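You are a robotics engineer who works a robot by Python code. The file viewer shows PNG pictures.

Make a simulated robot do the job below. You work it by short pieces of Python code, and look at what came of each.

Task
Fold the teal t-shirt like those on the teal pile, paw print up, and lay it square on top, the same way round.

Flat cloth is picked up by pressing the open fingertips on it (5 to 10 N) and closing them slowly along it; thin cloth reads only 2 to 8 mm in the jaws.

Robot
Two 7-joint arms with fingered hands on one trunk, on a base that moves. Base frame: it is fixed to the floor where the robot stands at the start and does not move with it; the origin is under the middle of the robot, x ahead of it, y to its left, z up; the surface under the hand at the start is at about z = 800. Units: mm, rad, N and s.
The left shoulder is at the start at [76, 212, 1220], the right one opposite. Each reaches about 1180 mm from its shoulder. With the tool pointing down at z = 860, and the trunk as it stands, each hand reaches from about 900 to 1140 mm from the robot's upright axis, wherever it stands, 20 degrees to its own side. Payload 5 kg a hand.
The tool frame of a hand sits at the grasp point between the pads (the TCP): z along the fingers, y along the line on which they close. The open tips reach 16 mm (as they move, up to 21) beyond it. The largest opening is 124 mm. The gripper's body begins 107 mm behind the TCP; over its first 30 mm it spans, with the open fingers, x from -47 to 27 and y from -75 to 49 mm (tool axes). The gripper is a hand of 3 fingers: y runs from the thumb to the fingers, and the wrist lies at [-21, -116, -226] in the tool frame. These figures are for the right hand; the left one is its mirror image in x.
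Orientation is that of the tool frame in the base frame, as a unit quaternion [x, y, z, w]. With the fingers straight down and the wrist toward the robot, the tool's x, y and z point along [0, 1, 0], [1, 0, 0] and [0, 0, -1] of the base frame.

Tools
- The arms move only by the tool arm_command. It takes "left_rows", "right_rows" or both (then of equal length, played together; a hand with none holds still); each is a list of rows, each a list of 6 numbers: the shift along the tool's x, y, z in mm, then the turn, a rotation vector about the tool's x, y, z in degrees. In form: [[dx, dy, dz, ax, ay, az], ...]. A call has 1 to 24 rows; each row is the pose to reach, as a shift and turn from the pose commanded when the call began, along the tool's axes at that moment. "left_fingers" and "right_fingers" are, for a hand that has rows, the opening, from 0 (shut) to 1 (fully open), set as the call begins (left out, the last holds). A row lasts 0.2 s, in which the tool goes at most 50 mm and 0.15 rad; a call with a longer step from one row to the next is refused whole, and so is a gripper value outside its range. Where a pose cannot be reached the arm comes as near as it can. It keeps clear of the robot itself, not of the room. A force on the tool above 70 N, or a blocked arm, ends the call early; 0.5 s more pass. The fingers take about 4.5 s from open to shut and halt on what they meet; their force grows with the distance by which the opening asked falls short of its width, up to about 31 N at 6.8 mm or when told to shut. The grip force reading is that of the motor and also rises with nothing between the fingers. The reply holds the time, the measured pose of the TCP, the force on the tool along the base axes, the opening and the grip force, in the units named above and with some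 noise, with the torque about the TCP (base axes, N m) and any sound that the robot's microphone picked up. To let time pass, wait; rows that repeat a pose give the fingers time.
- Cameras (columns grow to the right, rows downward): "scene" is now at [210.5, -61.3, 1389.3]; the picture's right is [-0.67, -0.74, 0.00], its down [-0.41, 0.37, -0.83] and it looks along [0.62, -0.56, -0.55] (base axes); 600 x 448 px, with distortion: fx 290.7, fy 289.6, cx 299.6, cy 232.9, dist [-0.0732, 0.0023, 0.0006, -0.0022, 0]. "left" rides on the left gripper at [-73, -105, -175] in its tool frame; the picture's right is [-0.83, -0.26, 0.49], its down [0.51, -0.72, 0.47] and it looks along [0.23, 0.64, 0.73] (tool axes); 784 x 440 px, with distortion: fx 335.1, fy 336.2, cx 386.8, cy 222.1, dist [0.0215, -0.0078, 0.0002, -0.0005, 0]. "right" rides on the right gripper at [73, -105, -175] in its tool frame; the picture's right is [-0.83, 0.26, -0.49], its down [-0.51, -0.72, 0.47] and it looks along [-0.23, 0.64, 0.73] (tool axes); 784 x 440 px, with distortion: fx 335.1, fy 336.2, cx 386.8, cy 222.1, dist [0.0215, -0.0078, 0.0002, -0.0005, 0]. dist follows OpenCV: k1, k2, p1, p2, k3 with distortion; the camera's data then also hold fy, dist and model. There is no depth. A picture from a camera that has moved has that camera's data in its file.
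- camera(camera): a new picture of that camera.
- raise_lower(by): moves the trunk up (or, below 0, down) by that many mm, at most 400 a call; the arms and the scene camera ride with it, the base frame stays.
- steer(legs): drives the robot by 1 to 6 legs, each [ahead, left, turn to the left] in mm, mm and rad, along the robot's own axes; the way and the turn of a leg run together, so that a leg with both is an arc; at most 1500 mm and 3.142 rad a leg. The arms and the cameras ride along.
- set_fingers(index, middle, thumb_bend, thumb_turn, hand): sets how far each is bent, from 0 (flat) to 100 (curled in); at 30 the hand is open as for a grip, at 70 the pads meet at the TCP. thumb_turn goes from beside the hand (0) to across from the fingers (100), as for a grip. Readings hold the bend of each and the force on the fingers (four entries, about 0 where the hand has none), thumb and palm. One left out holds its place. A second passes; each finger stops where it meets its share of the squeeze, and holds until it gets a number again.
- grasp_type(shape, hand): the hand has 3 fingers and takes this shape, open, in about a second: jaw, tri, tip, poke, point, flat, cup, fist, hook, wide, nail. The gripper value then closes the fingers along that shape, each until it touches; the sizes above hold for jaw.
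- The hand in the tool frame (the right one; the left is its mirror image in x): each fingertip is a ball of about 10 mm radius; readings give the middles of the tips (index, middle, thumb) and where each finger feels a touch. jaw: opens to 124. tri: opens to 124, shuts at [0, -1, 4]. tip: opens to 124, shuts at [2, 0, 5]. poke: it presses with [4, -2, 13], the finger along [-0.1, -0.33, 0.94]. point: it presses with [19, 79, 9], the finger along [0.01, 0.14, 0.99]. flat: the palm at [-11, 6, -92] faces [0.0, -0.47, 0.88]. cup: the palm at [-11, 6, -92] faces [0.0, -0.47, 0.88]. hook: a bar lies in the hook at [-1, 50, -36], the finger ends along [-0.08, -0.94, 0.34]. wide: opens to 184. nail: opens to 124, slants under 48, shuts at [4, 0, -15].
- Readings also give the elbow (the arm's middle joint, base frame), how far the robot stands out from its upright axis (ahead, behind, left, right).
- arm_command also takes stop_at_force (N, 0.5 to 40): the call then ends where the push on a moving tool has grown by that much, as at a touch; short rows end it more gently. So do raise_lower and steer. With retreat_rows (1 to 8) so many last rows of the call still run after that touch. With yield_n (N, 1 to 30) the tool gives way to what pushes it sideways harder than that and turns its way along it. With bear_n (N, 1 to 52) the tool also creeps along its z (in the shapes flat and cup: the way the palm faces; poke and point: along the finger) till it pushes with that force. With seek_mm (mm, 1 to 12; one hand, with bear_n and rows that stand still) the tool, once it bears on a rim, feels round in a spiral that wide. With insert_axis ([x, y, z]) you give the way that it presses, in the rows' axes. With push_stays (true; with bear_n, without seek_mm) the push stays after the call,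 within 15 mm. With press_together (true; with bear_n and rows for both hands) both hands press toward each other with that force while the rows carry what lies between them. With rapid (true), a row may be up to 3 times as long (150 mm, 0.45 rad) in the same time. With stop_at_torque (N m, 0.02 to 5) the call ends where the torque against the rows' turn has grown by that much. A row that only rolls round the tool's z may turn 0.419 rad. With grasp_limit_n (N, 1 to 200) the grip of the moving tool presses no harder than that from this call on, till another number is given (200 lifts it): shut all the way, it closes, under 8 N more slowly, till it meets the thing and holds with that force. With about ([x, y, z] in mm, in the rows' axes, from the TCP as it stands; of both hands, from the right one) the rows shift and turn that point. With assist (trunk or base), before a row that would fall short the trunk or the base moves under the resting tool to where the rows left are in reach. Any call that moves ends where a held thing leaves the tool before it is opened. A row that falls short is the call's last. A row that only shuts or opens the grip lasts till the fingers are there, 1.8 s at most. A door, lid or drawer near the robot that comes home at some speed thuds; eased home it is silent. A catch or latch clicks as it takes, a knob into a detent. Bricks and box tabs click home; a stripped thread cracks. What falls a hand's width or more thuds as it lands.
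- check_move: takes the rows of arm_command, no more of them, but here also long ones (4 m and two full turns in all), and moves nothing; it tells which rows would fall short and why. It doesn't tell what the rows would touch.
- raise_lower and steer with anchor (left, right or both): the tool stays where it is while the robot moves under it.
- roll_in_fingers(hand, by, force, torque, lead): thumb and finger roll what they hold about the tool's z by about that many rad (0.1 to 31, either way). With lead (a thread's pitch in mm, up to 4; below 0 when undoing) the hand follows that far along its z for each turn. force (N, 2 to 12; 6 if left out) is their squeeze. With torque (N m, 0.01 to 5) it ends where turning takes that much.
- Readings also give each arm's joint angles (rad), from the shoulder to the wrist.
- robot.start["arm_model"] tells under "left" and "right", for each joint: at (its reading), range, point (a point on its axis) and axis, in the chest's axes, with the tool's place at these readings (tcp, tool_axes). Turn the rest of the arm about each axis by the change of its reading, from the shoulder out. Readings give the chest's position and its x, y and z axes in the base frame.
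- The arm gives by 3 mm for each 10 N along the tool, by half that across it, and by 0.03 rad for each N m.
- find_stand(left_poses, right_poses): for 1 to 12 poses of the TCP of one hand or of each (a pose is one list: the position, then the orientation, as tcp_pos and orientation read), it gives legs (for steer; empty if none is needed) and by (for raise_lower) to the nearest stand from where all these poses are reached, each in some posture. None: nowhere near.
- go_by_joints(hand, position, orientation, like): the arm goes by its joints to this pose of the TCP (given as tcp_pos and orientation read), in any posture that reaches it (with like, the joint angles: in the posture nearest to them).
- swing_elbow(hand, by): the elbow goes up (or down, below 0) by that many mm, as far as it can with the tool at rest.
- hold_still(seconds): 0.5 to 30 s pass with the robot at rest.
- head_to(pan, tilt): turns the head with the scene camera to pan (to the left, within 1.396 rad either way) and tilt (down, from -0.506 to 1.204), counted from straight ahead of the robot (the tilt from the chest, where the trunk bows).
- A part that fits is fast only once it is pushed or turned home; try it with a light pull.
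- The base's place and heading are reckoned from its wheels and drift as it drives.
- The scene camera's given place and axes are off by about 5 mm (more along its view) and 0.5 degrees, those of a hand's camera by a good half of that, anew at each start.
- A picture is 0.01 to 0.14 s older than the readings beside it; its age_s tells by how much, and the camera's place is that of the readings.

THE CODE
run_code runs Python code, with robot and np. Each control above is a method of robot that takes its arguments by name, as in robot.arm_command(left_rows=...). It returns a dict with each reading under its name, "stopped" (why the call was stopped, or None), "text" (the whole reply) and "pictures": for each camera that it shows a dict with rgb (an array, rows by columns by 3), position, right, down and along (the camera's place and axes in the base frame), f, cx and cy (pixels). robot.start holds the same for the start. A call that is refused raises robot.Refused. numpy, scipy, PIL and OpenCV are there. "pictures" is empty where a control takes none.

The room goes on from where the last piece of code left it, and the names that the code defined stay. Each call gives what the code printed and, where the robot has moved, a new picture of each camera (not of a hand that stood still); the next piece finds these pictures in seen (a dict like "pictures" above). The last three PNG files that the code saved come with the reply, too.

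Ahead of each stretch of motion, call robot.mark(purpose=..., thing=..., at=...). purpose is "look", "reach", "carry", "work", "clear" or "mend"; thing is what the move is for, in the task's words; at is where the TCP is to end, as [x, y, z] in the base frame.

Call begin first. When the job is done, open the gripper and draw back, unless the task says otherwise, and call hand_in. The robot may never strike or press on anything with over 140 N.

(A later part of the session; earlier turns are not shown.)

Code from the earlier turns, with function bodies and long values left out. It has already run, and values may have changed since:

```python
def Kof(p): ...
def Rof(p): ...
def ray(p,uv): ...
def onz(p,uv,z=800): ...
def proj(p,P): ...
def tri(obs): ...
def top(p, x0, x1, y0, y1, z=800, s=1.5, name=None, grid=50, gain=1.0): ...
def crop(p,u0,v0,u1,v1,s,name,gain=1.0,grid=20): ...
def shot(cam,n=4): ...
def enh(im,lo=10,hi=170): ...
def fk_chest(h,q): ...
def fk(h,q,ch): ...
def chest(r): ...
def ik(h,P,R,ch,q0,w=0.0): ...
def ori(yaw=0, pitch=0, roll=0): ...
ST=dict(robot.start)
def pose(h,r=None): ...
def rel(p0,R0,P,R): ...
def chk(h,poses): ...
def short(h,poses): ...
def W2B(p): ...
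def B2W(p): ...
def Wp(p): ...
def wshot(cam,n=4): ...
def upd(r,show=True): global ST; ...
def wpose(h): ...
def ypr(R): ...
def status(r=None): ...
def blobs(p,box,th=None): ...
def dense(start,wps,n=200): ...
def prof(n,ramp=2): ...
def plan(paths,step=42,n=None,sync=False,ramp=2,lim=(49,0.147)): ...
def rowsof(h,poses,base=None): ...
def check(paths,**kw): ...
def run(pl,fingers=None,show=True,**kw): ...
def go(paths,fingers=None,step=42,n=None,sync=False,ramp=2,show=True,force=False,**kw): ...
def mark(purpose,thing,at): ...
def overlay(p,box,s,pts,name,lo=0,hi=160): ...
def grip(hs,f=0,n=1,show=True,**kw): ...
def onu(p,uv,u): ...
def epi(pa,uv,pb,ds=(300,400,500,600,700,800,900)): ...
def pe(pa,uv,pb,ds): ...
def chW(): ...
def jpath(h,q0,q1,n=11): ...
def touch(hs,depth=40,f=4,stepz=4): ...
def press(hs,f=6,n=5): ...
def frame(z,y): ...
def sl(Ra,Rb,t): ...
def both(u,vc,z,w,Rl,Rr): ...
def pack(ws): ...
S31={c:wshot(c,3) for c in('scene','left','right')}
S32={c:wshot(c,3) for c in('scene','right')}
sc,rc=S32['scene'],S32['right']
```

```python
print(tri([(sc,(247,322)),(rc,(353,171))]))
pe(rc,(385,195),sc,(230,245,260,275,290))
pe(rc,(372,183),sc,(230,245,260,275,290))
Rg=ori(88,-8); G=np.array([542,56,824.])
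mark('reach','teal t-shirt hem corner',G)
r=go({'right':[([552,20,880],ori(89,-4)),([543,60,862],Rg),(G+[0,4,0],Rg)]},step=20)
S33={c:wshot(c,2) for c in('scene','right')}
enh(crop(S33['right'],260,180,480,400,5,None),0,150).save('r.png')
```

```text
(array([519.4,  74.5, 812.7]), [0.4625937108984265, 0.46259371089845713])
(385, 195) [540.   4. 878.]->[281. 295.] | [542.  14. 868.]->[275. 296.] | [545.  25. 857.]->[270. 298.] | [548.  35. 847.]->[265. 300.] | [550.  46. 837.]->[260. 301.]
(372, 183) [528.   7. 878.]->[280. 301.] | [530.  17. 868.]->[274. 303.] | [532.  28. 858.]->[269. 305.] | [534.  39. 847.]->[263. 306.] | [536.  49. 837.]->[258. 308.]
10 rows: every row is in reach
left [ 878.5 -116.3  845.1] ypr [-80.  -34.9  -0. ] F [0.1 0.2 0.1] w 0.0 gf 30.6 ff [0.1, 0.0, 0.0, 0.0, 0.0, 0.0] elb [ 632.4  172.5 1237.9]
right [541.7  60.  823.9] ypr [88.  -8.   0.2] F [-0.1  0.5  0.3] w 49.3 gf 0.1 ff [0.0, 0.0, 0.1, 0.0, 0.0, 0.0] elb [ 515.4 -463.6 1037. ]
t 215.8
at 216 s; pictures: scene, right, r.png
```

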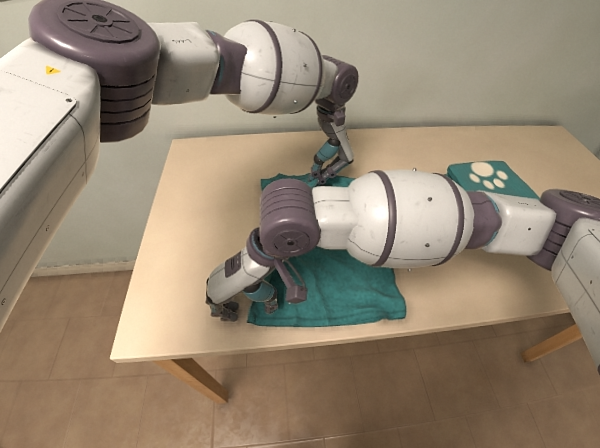

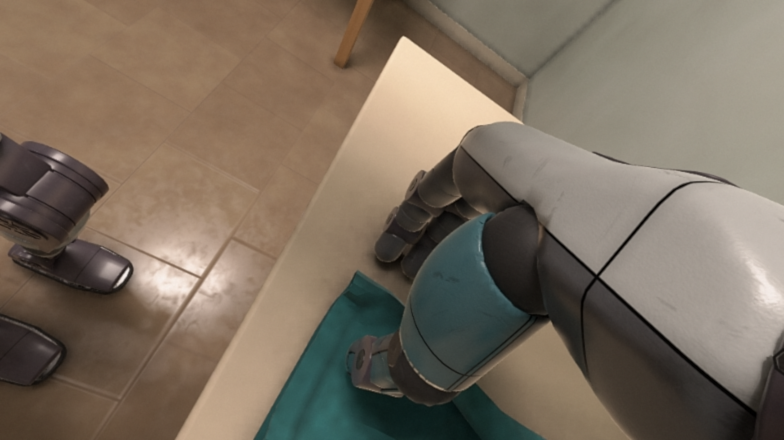

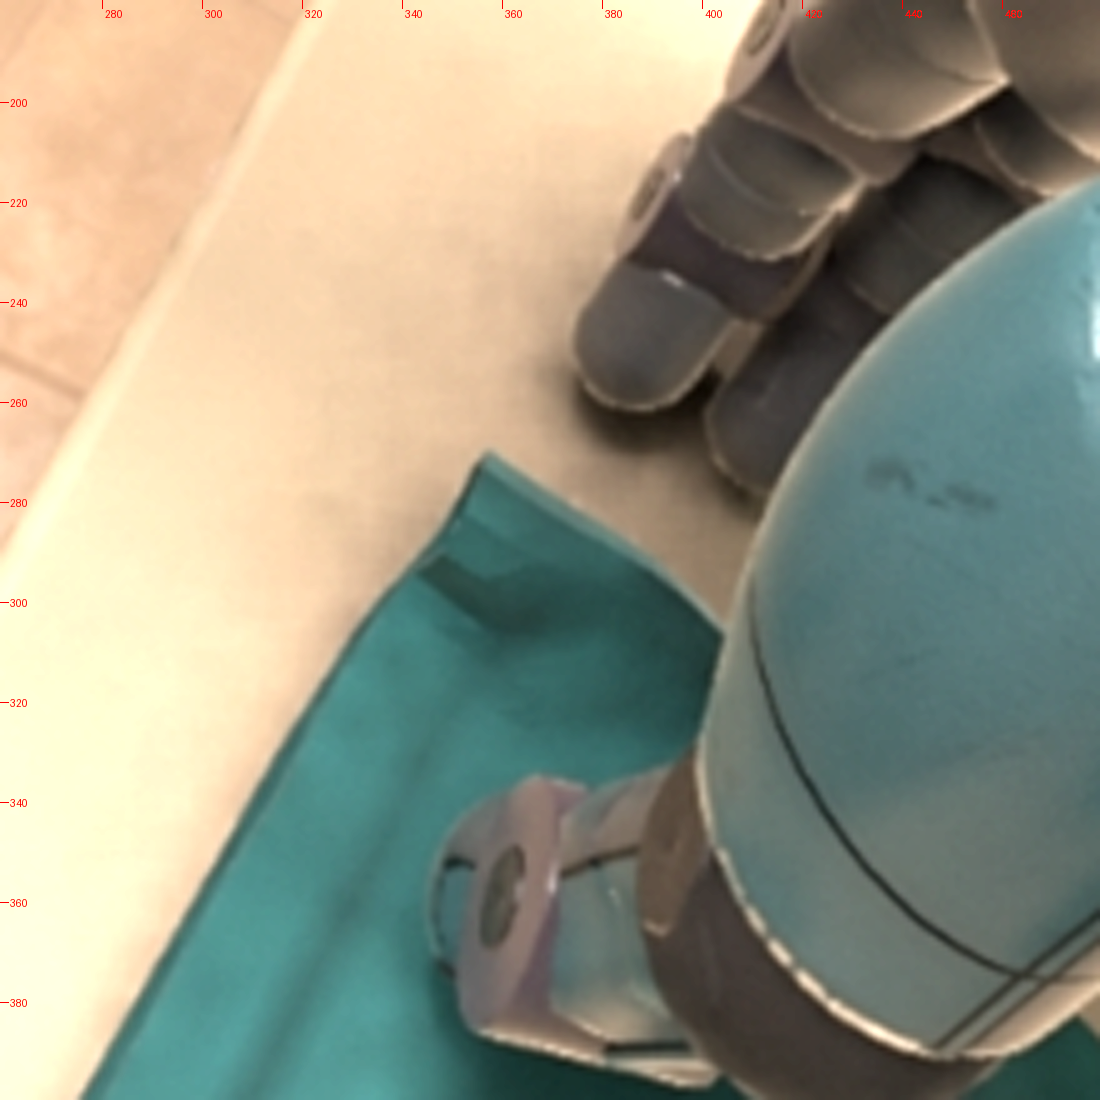

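```python
r=run(plan({'right':[([548,50,821.5],ori(86,-5))]},n=7,ramp=1),fingers={'right':0},show=False)
r=grip(['right'],0)
print(ST['right_fingertips'])
S33={c:wshot(c,2) for c in('scene','right')}
enh(crop(S33['right'],260,180,480,400,5,None),0,150).save('r.png')
```

```text
left [ 878.5 -116.4  845. ] ypr [-80.  -34.9  -0. ] F [ 0.2  0.  -0.2] w 0.0 gf 30.3 ff [0.0, 0.0, 0.1, 0.0, 0.0, 0.1] elb [ 632.4  172.5 1237.9]
right [548.2  50.  821.6] ypr [86.2 -5.2  0. ] F [0.  0.4 0.4] w 0.0 gf 31.0 ff [0.0, 0.0, 0.0, 0.0, 0.0, 0.1] elb [ 499.2 -483.9 1034.1]
t 218.8
[[4.4, 8.4, 6.7], [-16.6, 2.6, 4.7], [-1.5, -8.3, 4.8]]
at 220 s; pictures: scene, right, r.png
```

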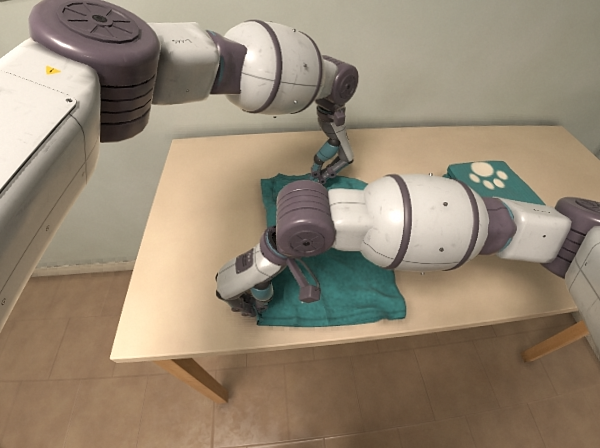

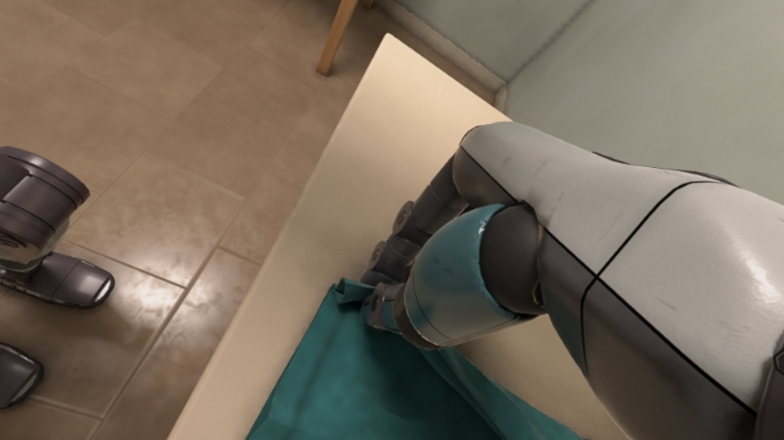

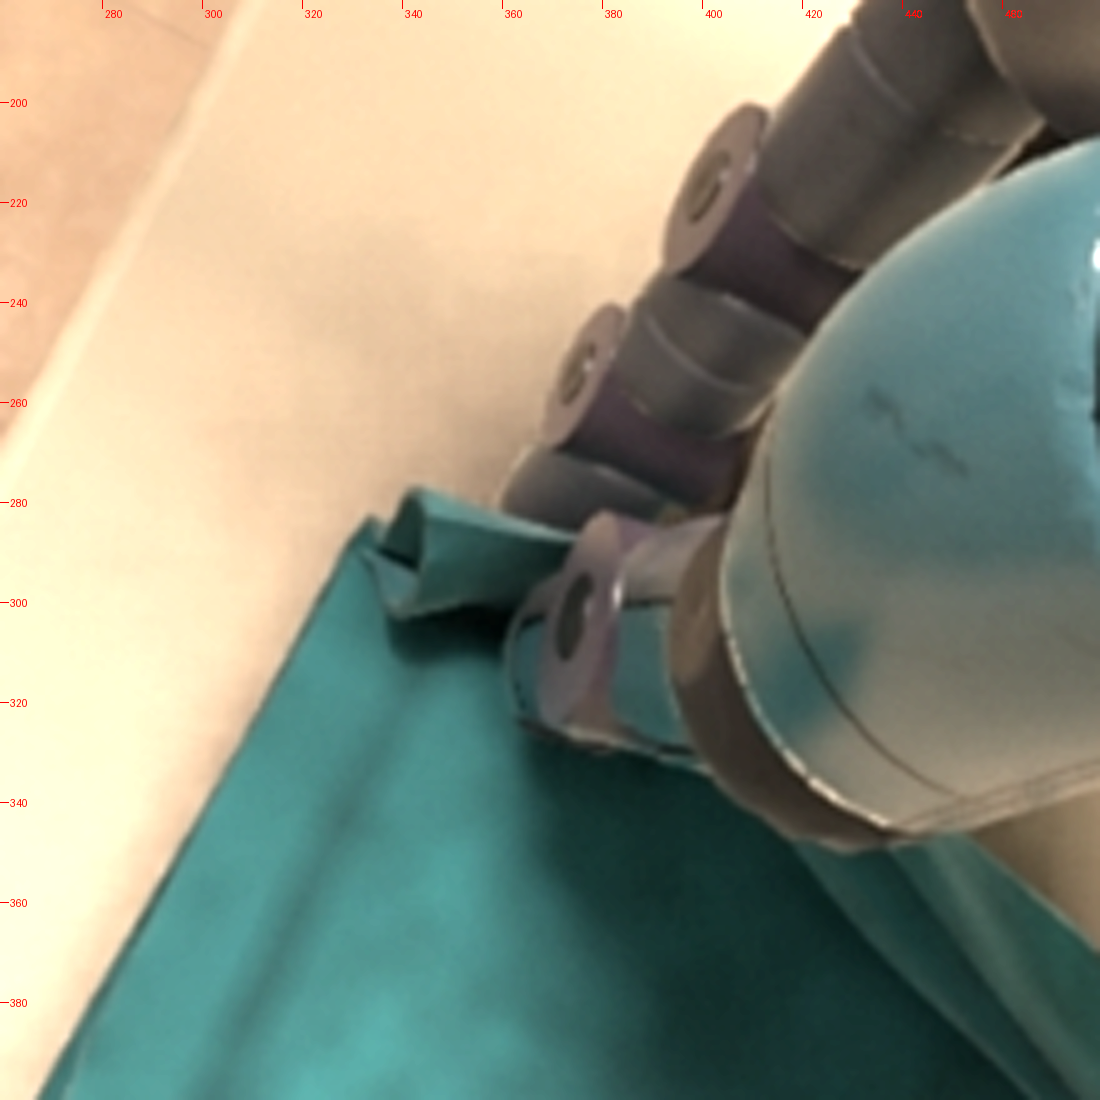

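```python
mark('work','teal t-shirt left side',[540,-36,842])
r=go({'right':[([546,40,845],ori(86,0)),([543,3,860],ori(86,14)),([541,-36,842],ori(86,28))]},step=12)
print(ST['right_fingertips'])
S34={c:wshot(c,3) for c in('scene','right')}
enh(top(S34['scene'],450,1030,-380,250,z=812,s=1.8,grid=50),0,190).save('t.png')
```

```text
18 rows: every row is in reach
left [ 878.6 -116.2  845. ] ypr [-80.  -34.9  -0. ] F [ 0.3 -0.1  0. ] w 0.0 gf 31.1 ff [0.0, 0.1, 0.0, 0.0, 0.0, 0.0] elb [ 632.4  172.5 1237.9]
right [541.5 -36.1 842.1] ypr [85.8 28.1 -0.1] F [-0.3  0.7 -0.7] w 0.0 gf 31.1 ff [0.1, 0.0, 0.0, 0.1, 0.0, 0.0] elb [ 327.7 -623.8 1054. ]
t 223.8
[[9.3, 7.1, 5.7], [-13.6, 2.9, 4.8], [0.6, -7.0, 5.0]]
at 224 s; pictures: scene, right, t.png
```

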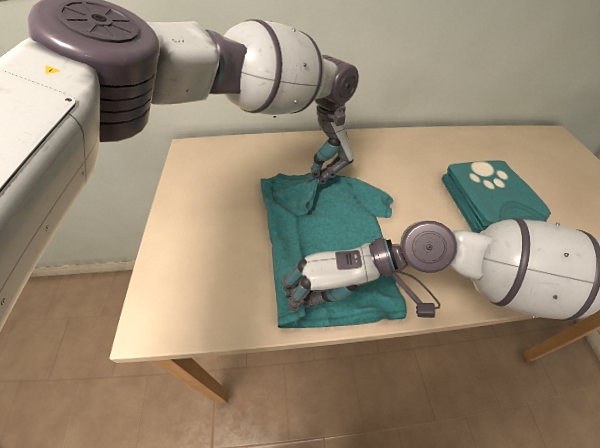

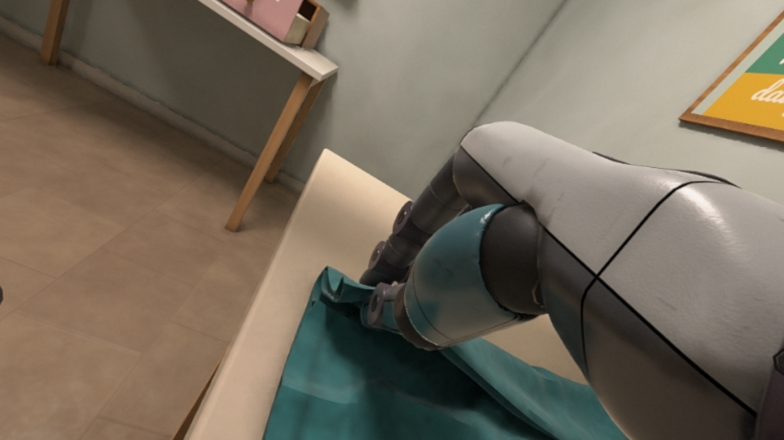

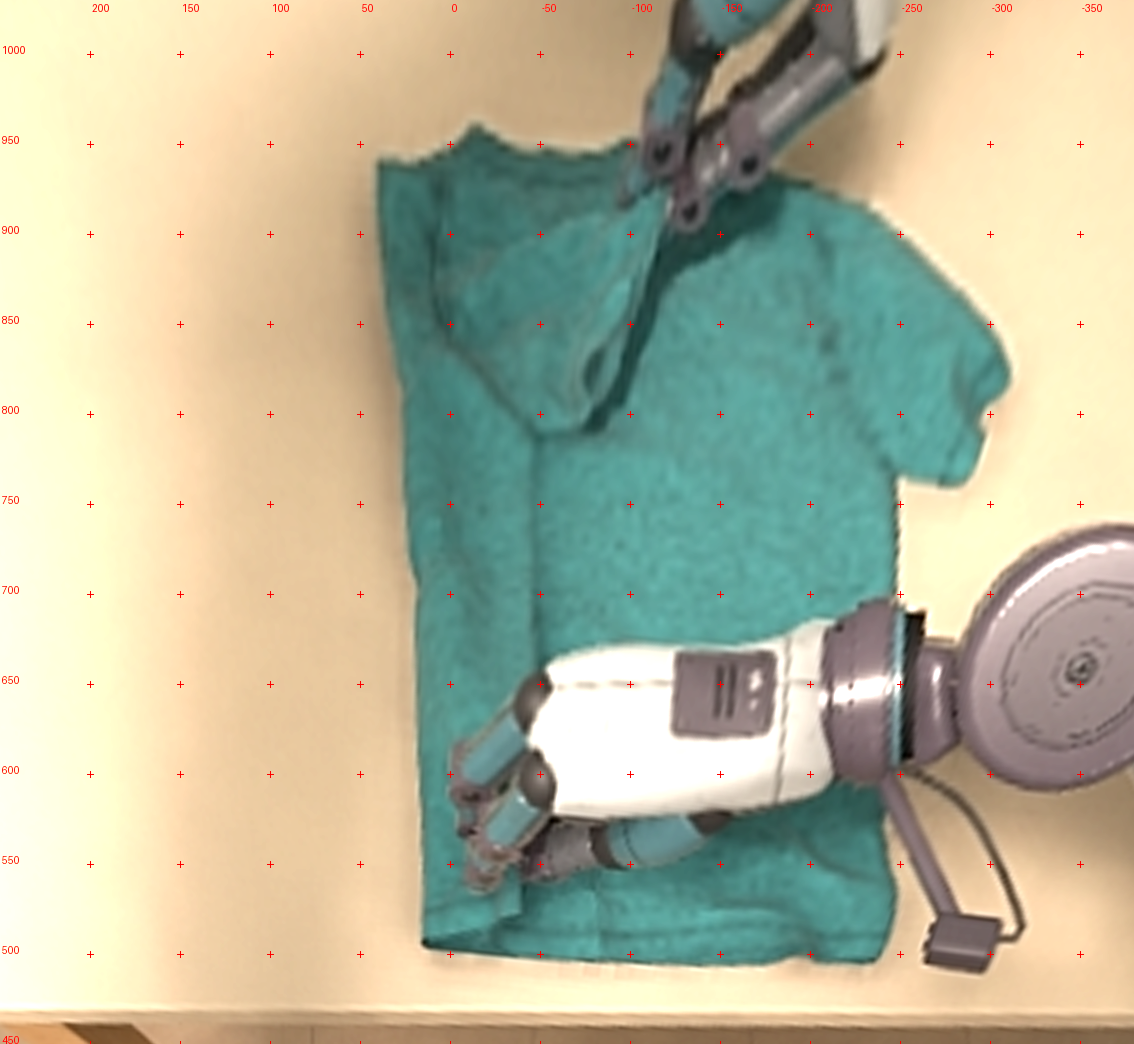

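```python
mark('clear','teal t-shirt',[560,-150,905])
r=grip(['left','right'],0.22,show=False)
pa={'left':[([876,-140,850],ori(-80,-30)),([865,-175,885],ori(-80,-15)),([850,-200,915],ori(-80,0))],
    'right':[([541,-58,843],ori(86,25)),([545,-110,880],ori(86,12)),([560,-200,905],ori(86,0))]}
r=go(pa,step=22,sync=True)
S35={c:wshot(c,3) for c in('scene','left','right')}
enh(top(S35['scene'],450,1030,-380,150,z=812,s=1.8,grid=50),0,190).save('t.png')
```

```text
12 rows: every row is in reach
left [ 850.2 -200.   915. ] ypr [-79.9  -0.   -0.1] F [ 0.5 -0.1 -0.5] w 28.2 gf 0.1 ff [0.0, 0.0, 0.0, 0.1, 0.1, 0.0] elb [ 628.2  288.1 1236.9]
right [ 560.  -199.6  904.9] ypr [86.   0.2 -0.4] F [0.5 0.5 0.4] w 29.4 gf 0.1 ff [0.0, 0.1, 0.0, 0.0, 0.0, 0.0] elb [ 294.9 -662.8 1153.1]
t 228.5
at 228 s; pictures: scene, right, left, t.png
```

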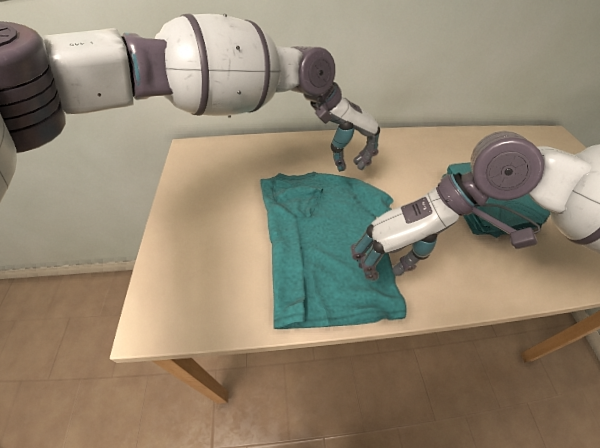

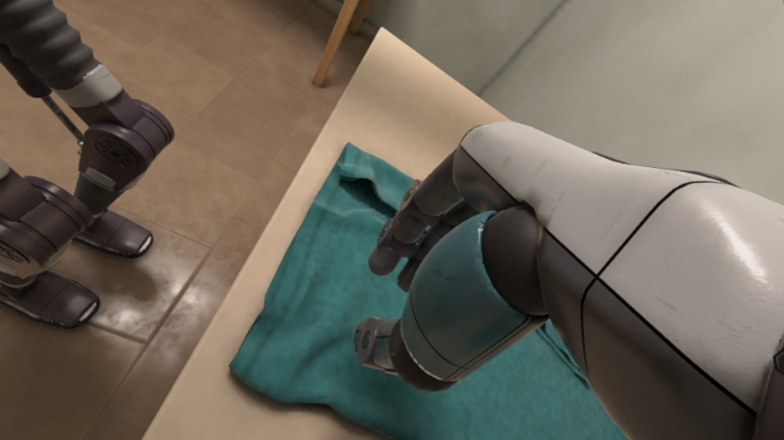

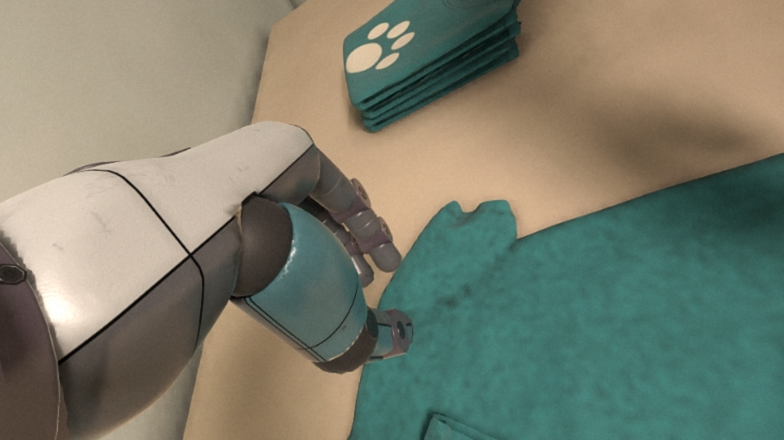

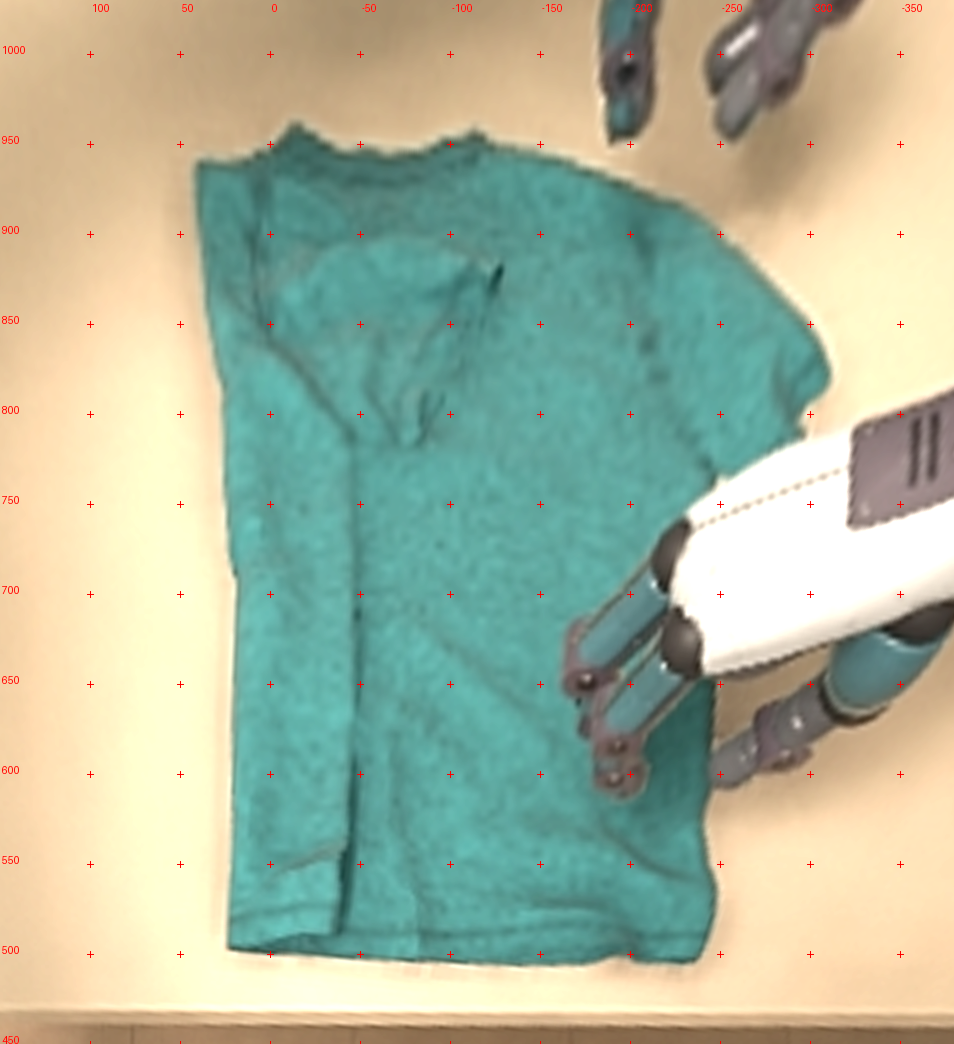

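```python
sc,lc,rc=S35['scene'],S35['left'],S35['right']
enh(top(lc,720,950,-360,-150,z=808,s=4.5,grid=20),0,170).save('l.png')
enh(crop(rc,210,280,420,440,6,None),0,130).save('r.png')
print('sleeve top',tri([(sc,(393,199)),(lc,(453,202))]))
print('hem corner',tri([(sc,(403,319)),(rc,(230,368))]))
print(onz(rc,(230,368),805),onz(rc,(275,401),805),onz(rc,(275,401),825),onz(rc,(330,404),805),onz(rc,(385,437),805))
```

```text
sleeve top (array([ 806.3, -305.4,  830.9]), [2.3878056515299604, 2.3878056515301584])
hem corner (array([ 502.6, -246.2,  780.2]), [1.7538352258222158, 1.7538352258221812])
[ 499.1 -251.4  805. ] [ 537.2 -261.8  805. ] [ 532.9 -264.6  825. ] [ 577.9 -252.4  805. ] [ 629.9 -261.4  805. ]
at 228 s; pictures: l.png, r.png
```

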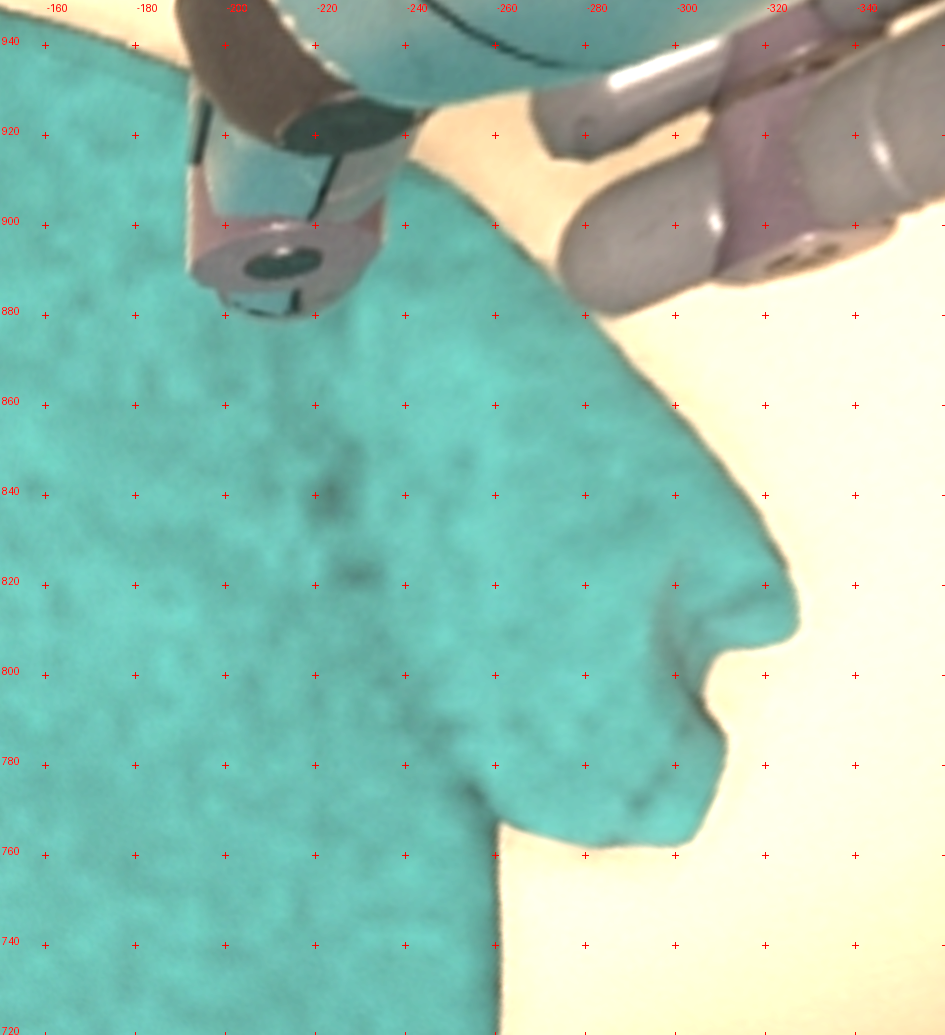

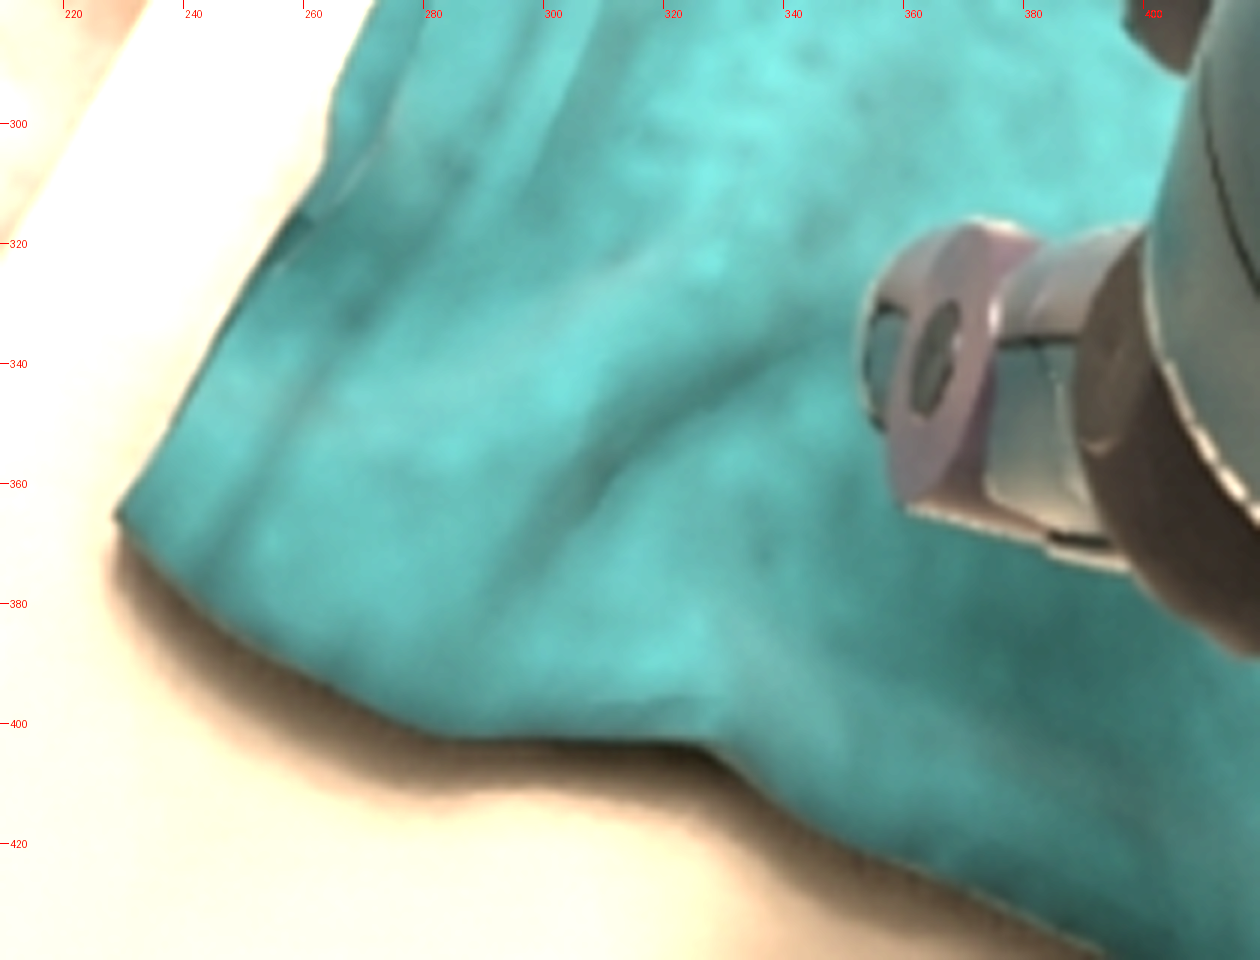

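```python
pa={'right':[([640,-330,915],ori(78)),([760,-390,905],ori(68)),([845,-395,890],ori(62))],
    'left':[([790,-110,935],ori(-85)),([660,-105,915],ori(-90)),([580,-128,850],ori(-90,1))]}
mark('reach','teal t-shirt right sleeve',[845,-395,890])
r=go(pa,fingers={'left':0.7,'right':0.38},step=34,sync=True)
S36={c:wshot(c,3) for c in('scene','left','right')}
enh(crop(S36['right'],200,130,420,330,5,None),0,130).save('r.png')
enh(top(S36['right'],720,950,-360,-150,z=808,s=4.5,grid=20),0,130).save('t.png')
```

```text
14 rows: every row is in reach
left [ 579.3 -128.1  850.4] ypr [-89.8   0.8   0.2] F [0.6 0.1 0.2] w 85.9 gf 0.1 ff [0.1, 0.0, 0.0, 0.0, 0.1, 0.0] elb [ 597.2  397.8 1248.9]
right [ 844.5 -395.8  889.6] ypr [62.2 -0.2  0.2] F [0.2 0.7 0.4] w 47.4 gf 0.1 ff [0.0, 0.0, 0.1, 0.0, 0.0, 0.1] elb [ 382.  -621.5 1133. ]
t 231.7
at 232 s; pictures: scene, right, left, r.png, t.png
```

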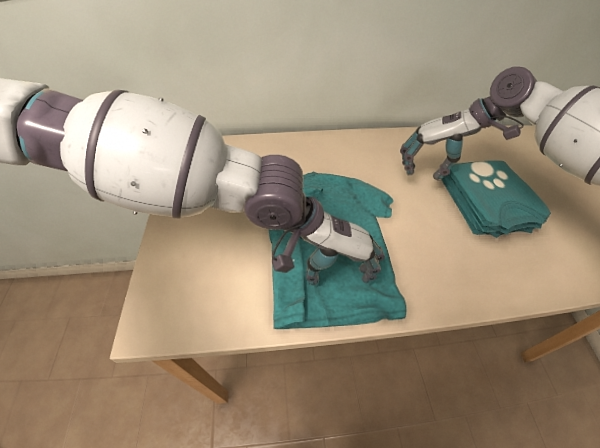

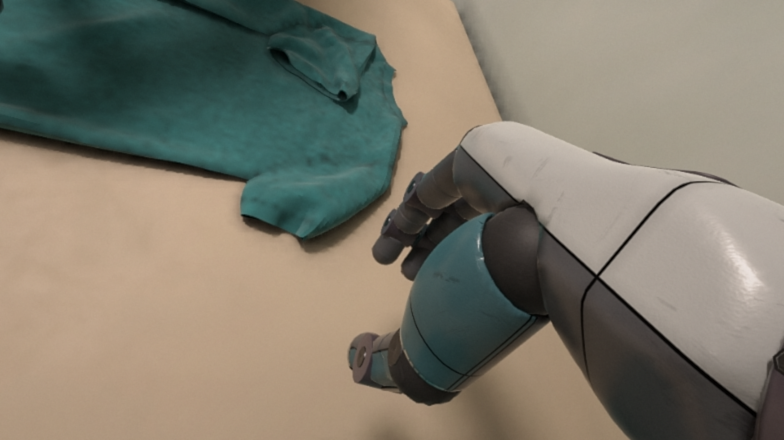

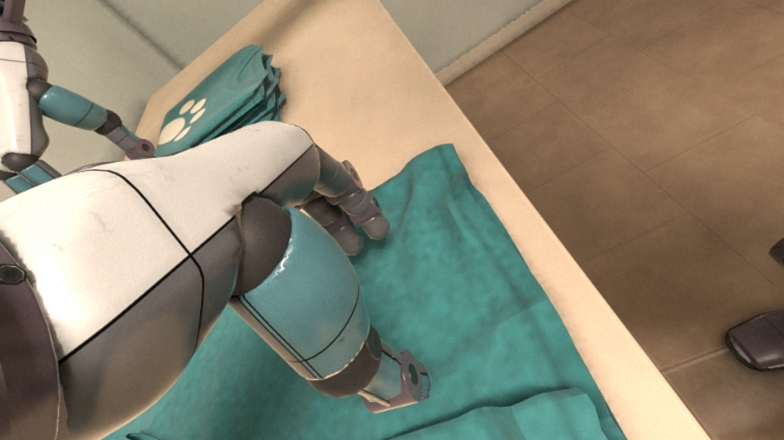

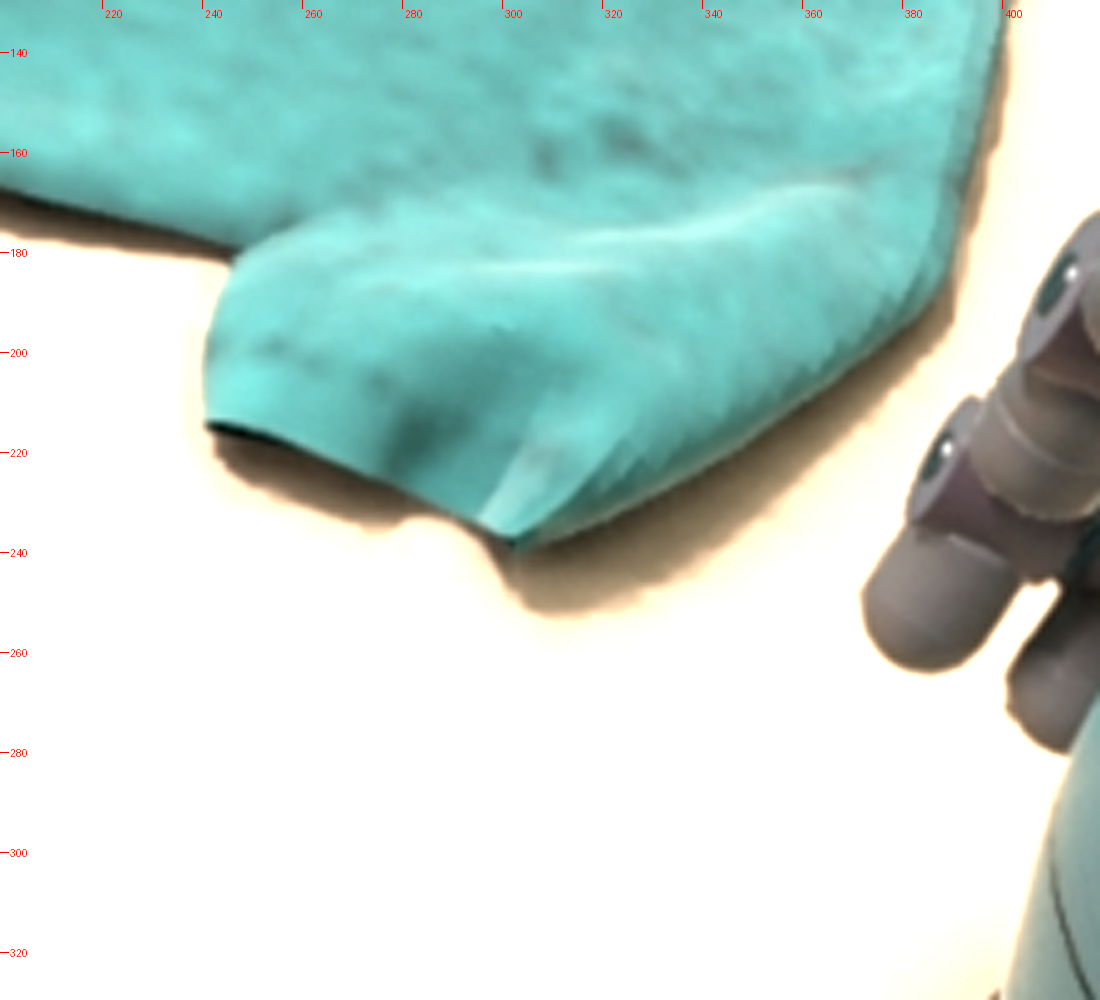

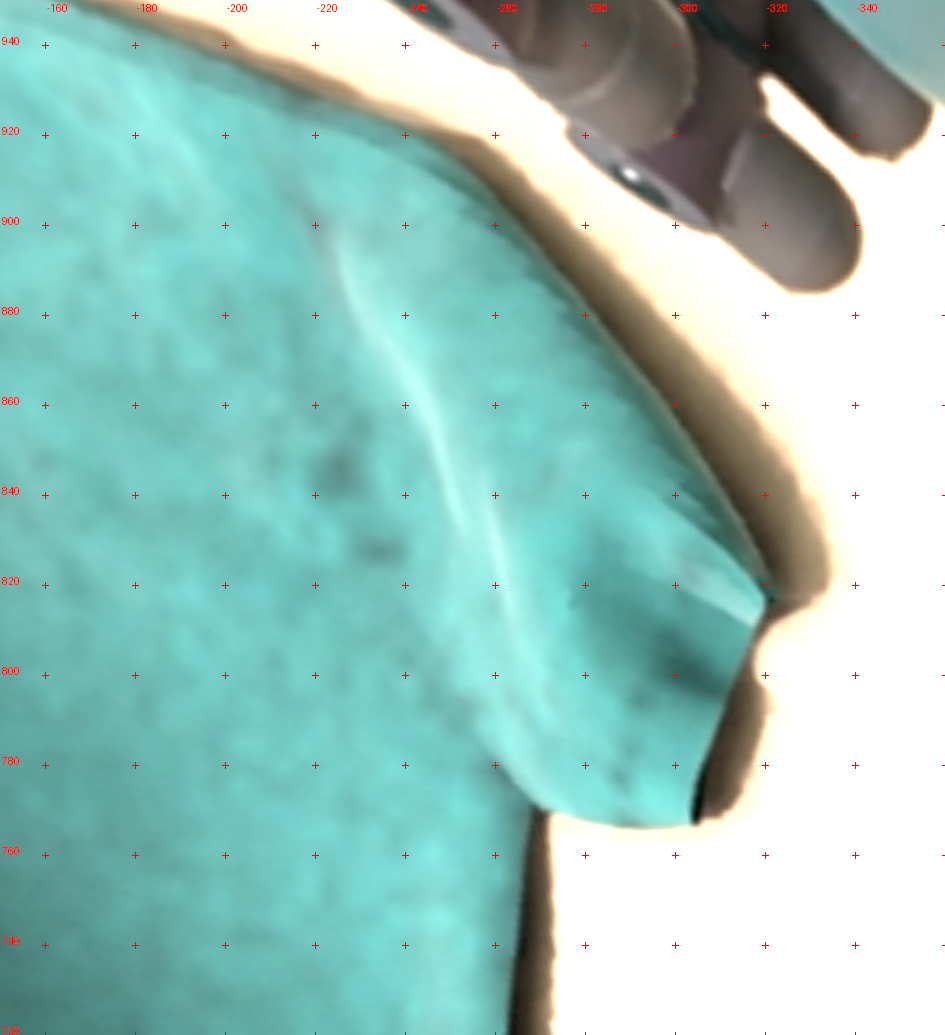

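```python
print('tip',tri([(S35['left'],(453,202)),(S36['right'],(302,237))]))
print('under',tri([(S35['left'],(514,212)),(S36['right'],(241,214))]))
print('pit',tri([(S35['left'],(517,238)),(S36['right'],(247,180))]))
print('notch',tri([(S35['left'],(468,213)),(S36['right'],(283,229))]))
print('hem corner',tri([(S36['left'],(453,144)),(S35['right'],(229,366))]))
enh(top(S36['left'],470,660,-290,60,z=808,s=3.5,grid=20),0,170).save('l.png')
```

```text
tip (array([ 812.7, -322.8,  812.9]), [2.3153869196260937, 2.315386919625988])
under (array([ 764.4, -296.2,  795.3]), [4.225301785087481, 4.225301785087523])
pit (array([ 768.9, -264.8,  802. ]), [2.369110312719758, 2.369110312719862])
notch (array([ 801.7, -310.5,  801.5]), [0.5920948264611078, 0.5920948264611303])
hem corner (array([ 494.6, -251.2,  810.3]), [2.926476573767857, 2.9264765737677627])
at 232 s; pictures: l.png
```

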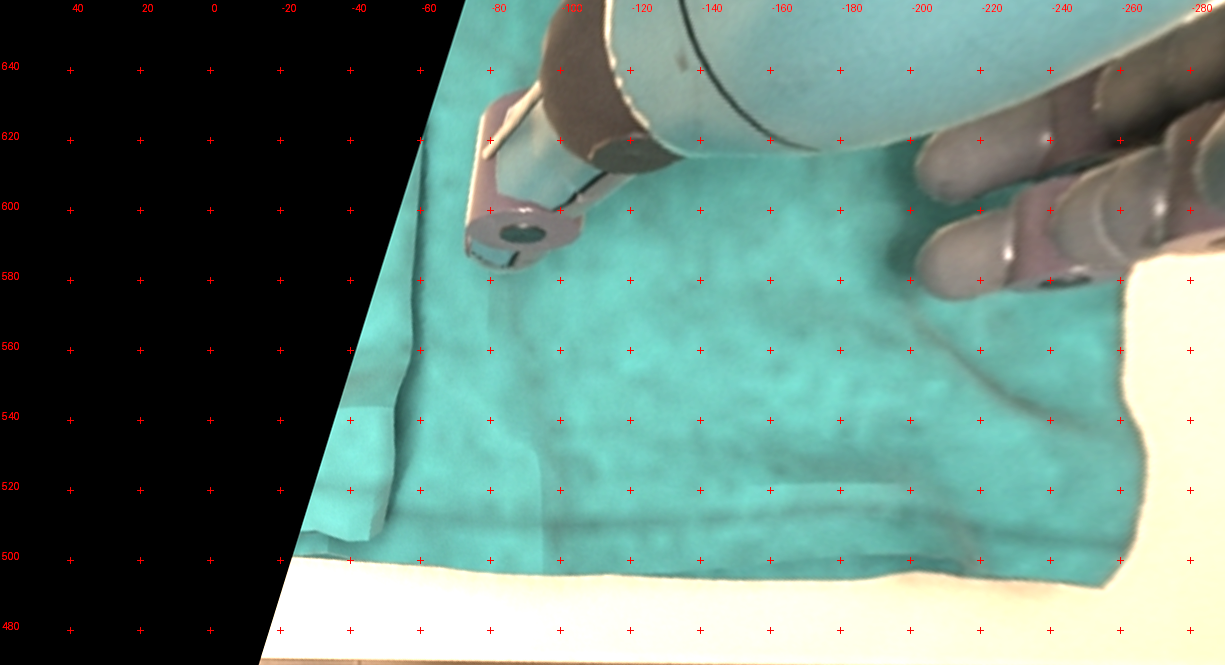

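```python
Rg=ori(95); G=np.array([820,-306,824.])
mark('reach','teal t-shirt right sleeve',G)
pa={'right':[([826,-325,865],ori(88)),(G,Rg)],'left':[([579,-128,836],ori(-90,1)),([579,-128,824],ori(-90,1))]}
r=go(pa,step=24,sync=True)
r=upd(robot.arm_command(left_rows=[[0]*6]*6,bear_n=5,push_stays=True))
r=press(['right'],5,6)
p=wshot('right',2); enh(crop(p,240,180,480,420,4,None),0,130).save('r0.png')
r=grip(['right'],0,n=3,bear_n=5)
print(ST['right_fingertips'])
p=wshot('right',2); enh(crop(p,240,180,480,420,4,None),0,130).save('r1.png')
```

```text
11 rows: every row is in reach
left [ 579.9 -127.7  823.3] ypr [-90.2   1.4   0.1] F [ 0.3  0.2 -0.4] w 85.9 gf 0.1 ff [0.0, 0.0, 0.0, 0.0, 0.0, 0.0] elb [ 598.1  396.  1231. ]
right [ 820.5 -305.4  824.4] ypr [94.7 -0.1 -0.1] F [0.  0.5 0.9] w 47.4 gf 0.1 ff [0.1, 0.1, 0.1, 0.0, 0.1, 0.0] elb [ 438.1 -573.2 1092. ]
t 234.4
left [ 579.6 -128.1  820.6] ypr [-90.2   1.1   0.2] F [1.7 1.3 4.8] w 85.6 gf 0.1 ff [0.0, 0.0, 0.1, 0.1, 0.0, 0.0] elb [ 599.5  394.  1229. ]
right [ 820.4 -305.4  824.5] ypr [94.7 -0.1 -0.1] F [0.1 0.9 0.6] w 47.4 gf 0.1 ff [0.0, 0.0, 0.0, 0.1, 0.0, 0.0] elb [ 438.1 -573.2 1092. ]
t 235.9
left [ 579.4 -128.   820.8] ypr [-90.4   1.    0.2] F [1.6 0.7 4.4] w 87.4 gf 0.0 ff [0.0, 0.1, 0.0, 0.1, 0.0, 0.1] elb [ 599.5  394.  1229. ]
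right [ 819.8 -305.7  820.5] ypr [94.7  0.1 -0.2] F [0.  0.5 5.1] w 47.1 gf 0.0 ff [0.0, 0.0, 0.1, 0.1, 0.1, 0.0] elb [ 437.  -573.5 1089. ]
t 237.7
left [ 578.9 -127.6  821.2] ypr [-90.4   1.    0.1] F [0.6 1.  5.3] w 75.3 gf 1.9 ff [0.0, 0.0, 0.0, 0.0, 0.0, 0.0] elb [ 599.5  394.  1229. ]
right [ 820.3 -305.4  819.7] ypr [94.7 -0.1 -0.1] F [-0.8  0.9  3.1] w 0.0 gf 31.3 ff [0.0, 0.1, 0.0, 0.0, 0.0, 0.0] elb [ 437.8 -572.4 1089.2]
t 241.3
[[9.2, 1.7, 5.0], [-18.1, 2.2, 4.1], [-1.5, -9.5, 3.8]]
at 243 s; pictures: scene, right, left, r0.png, r1.png
```

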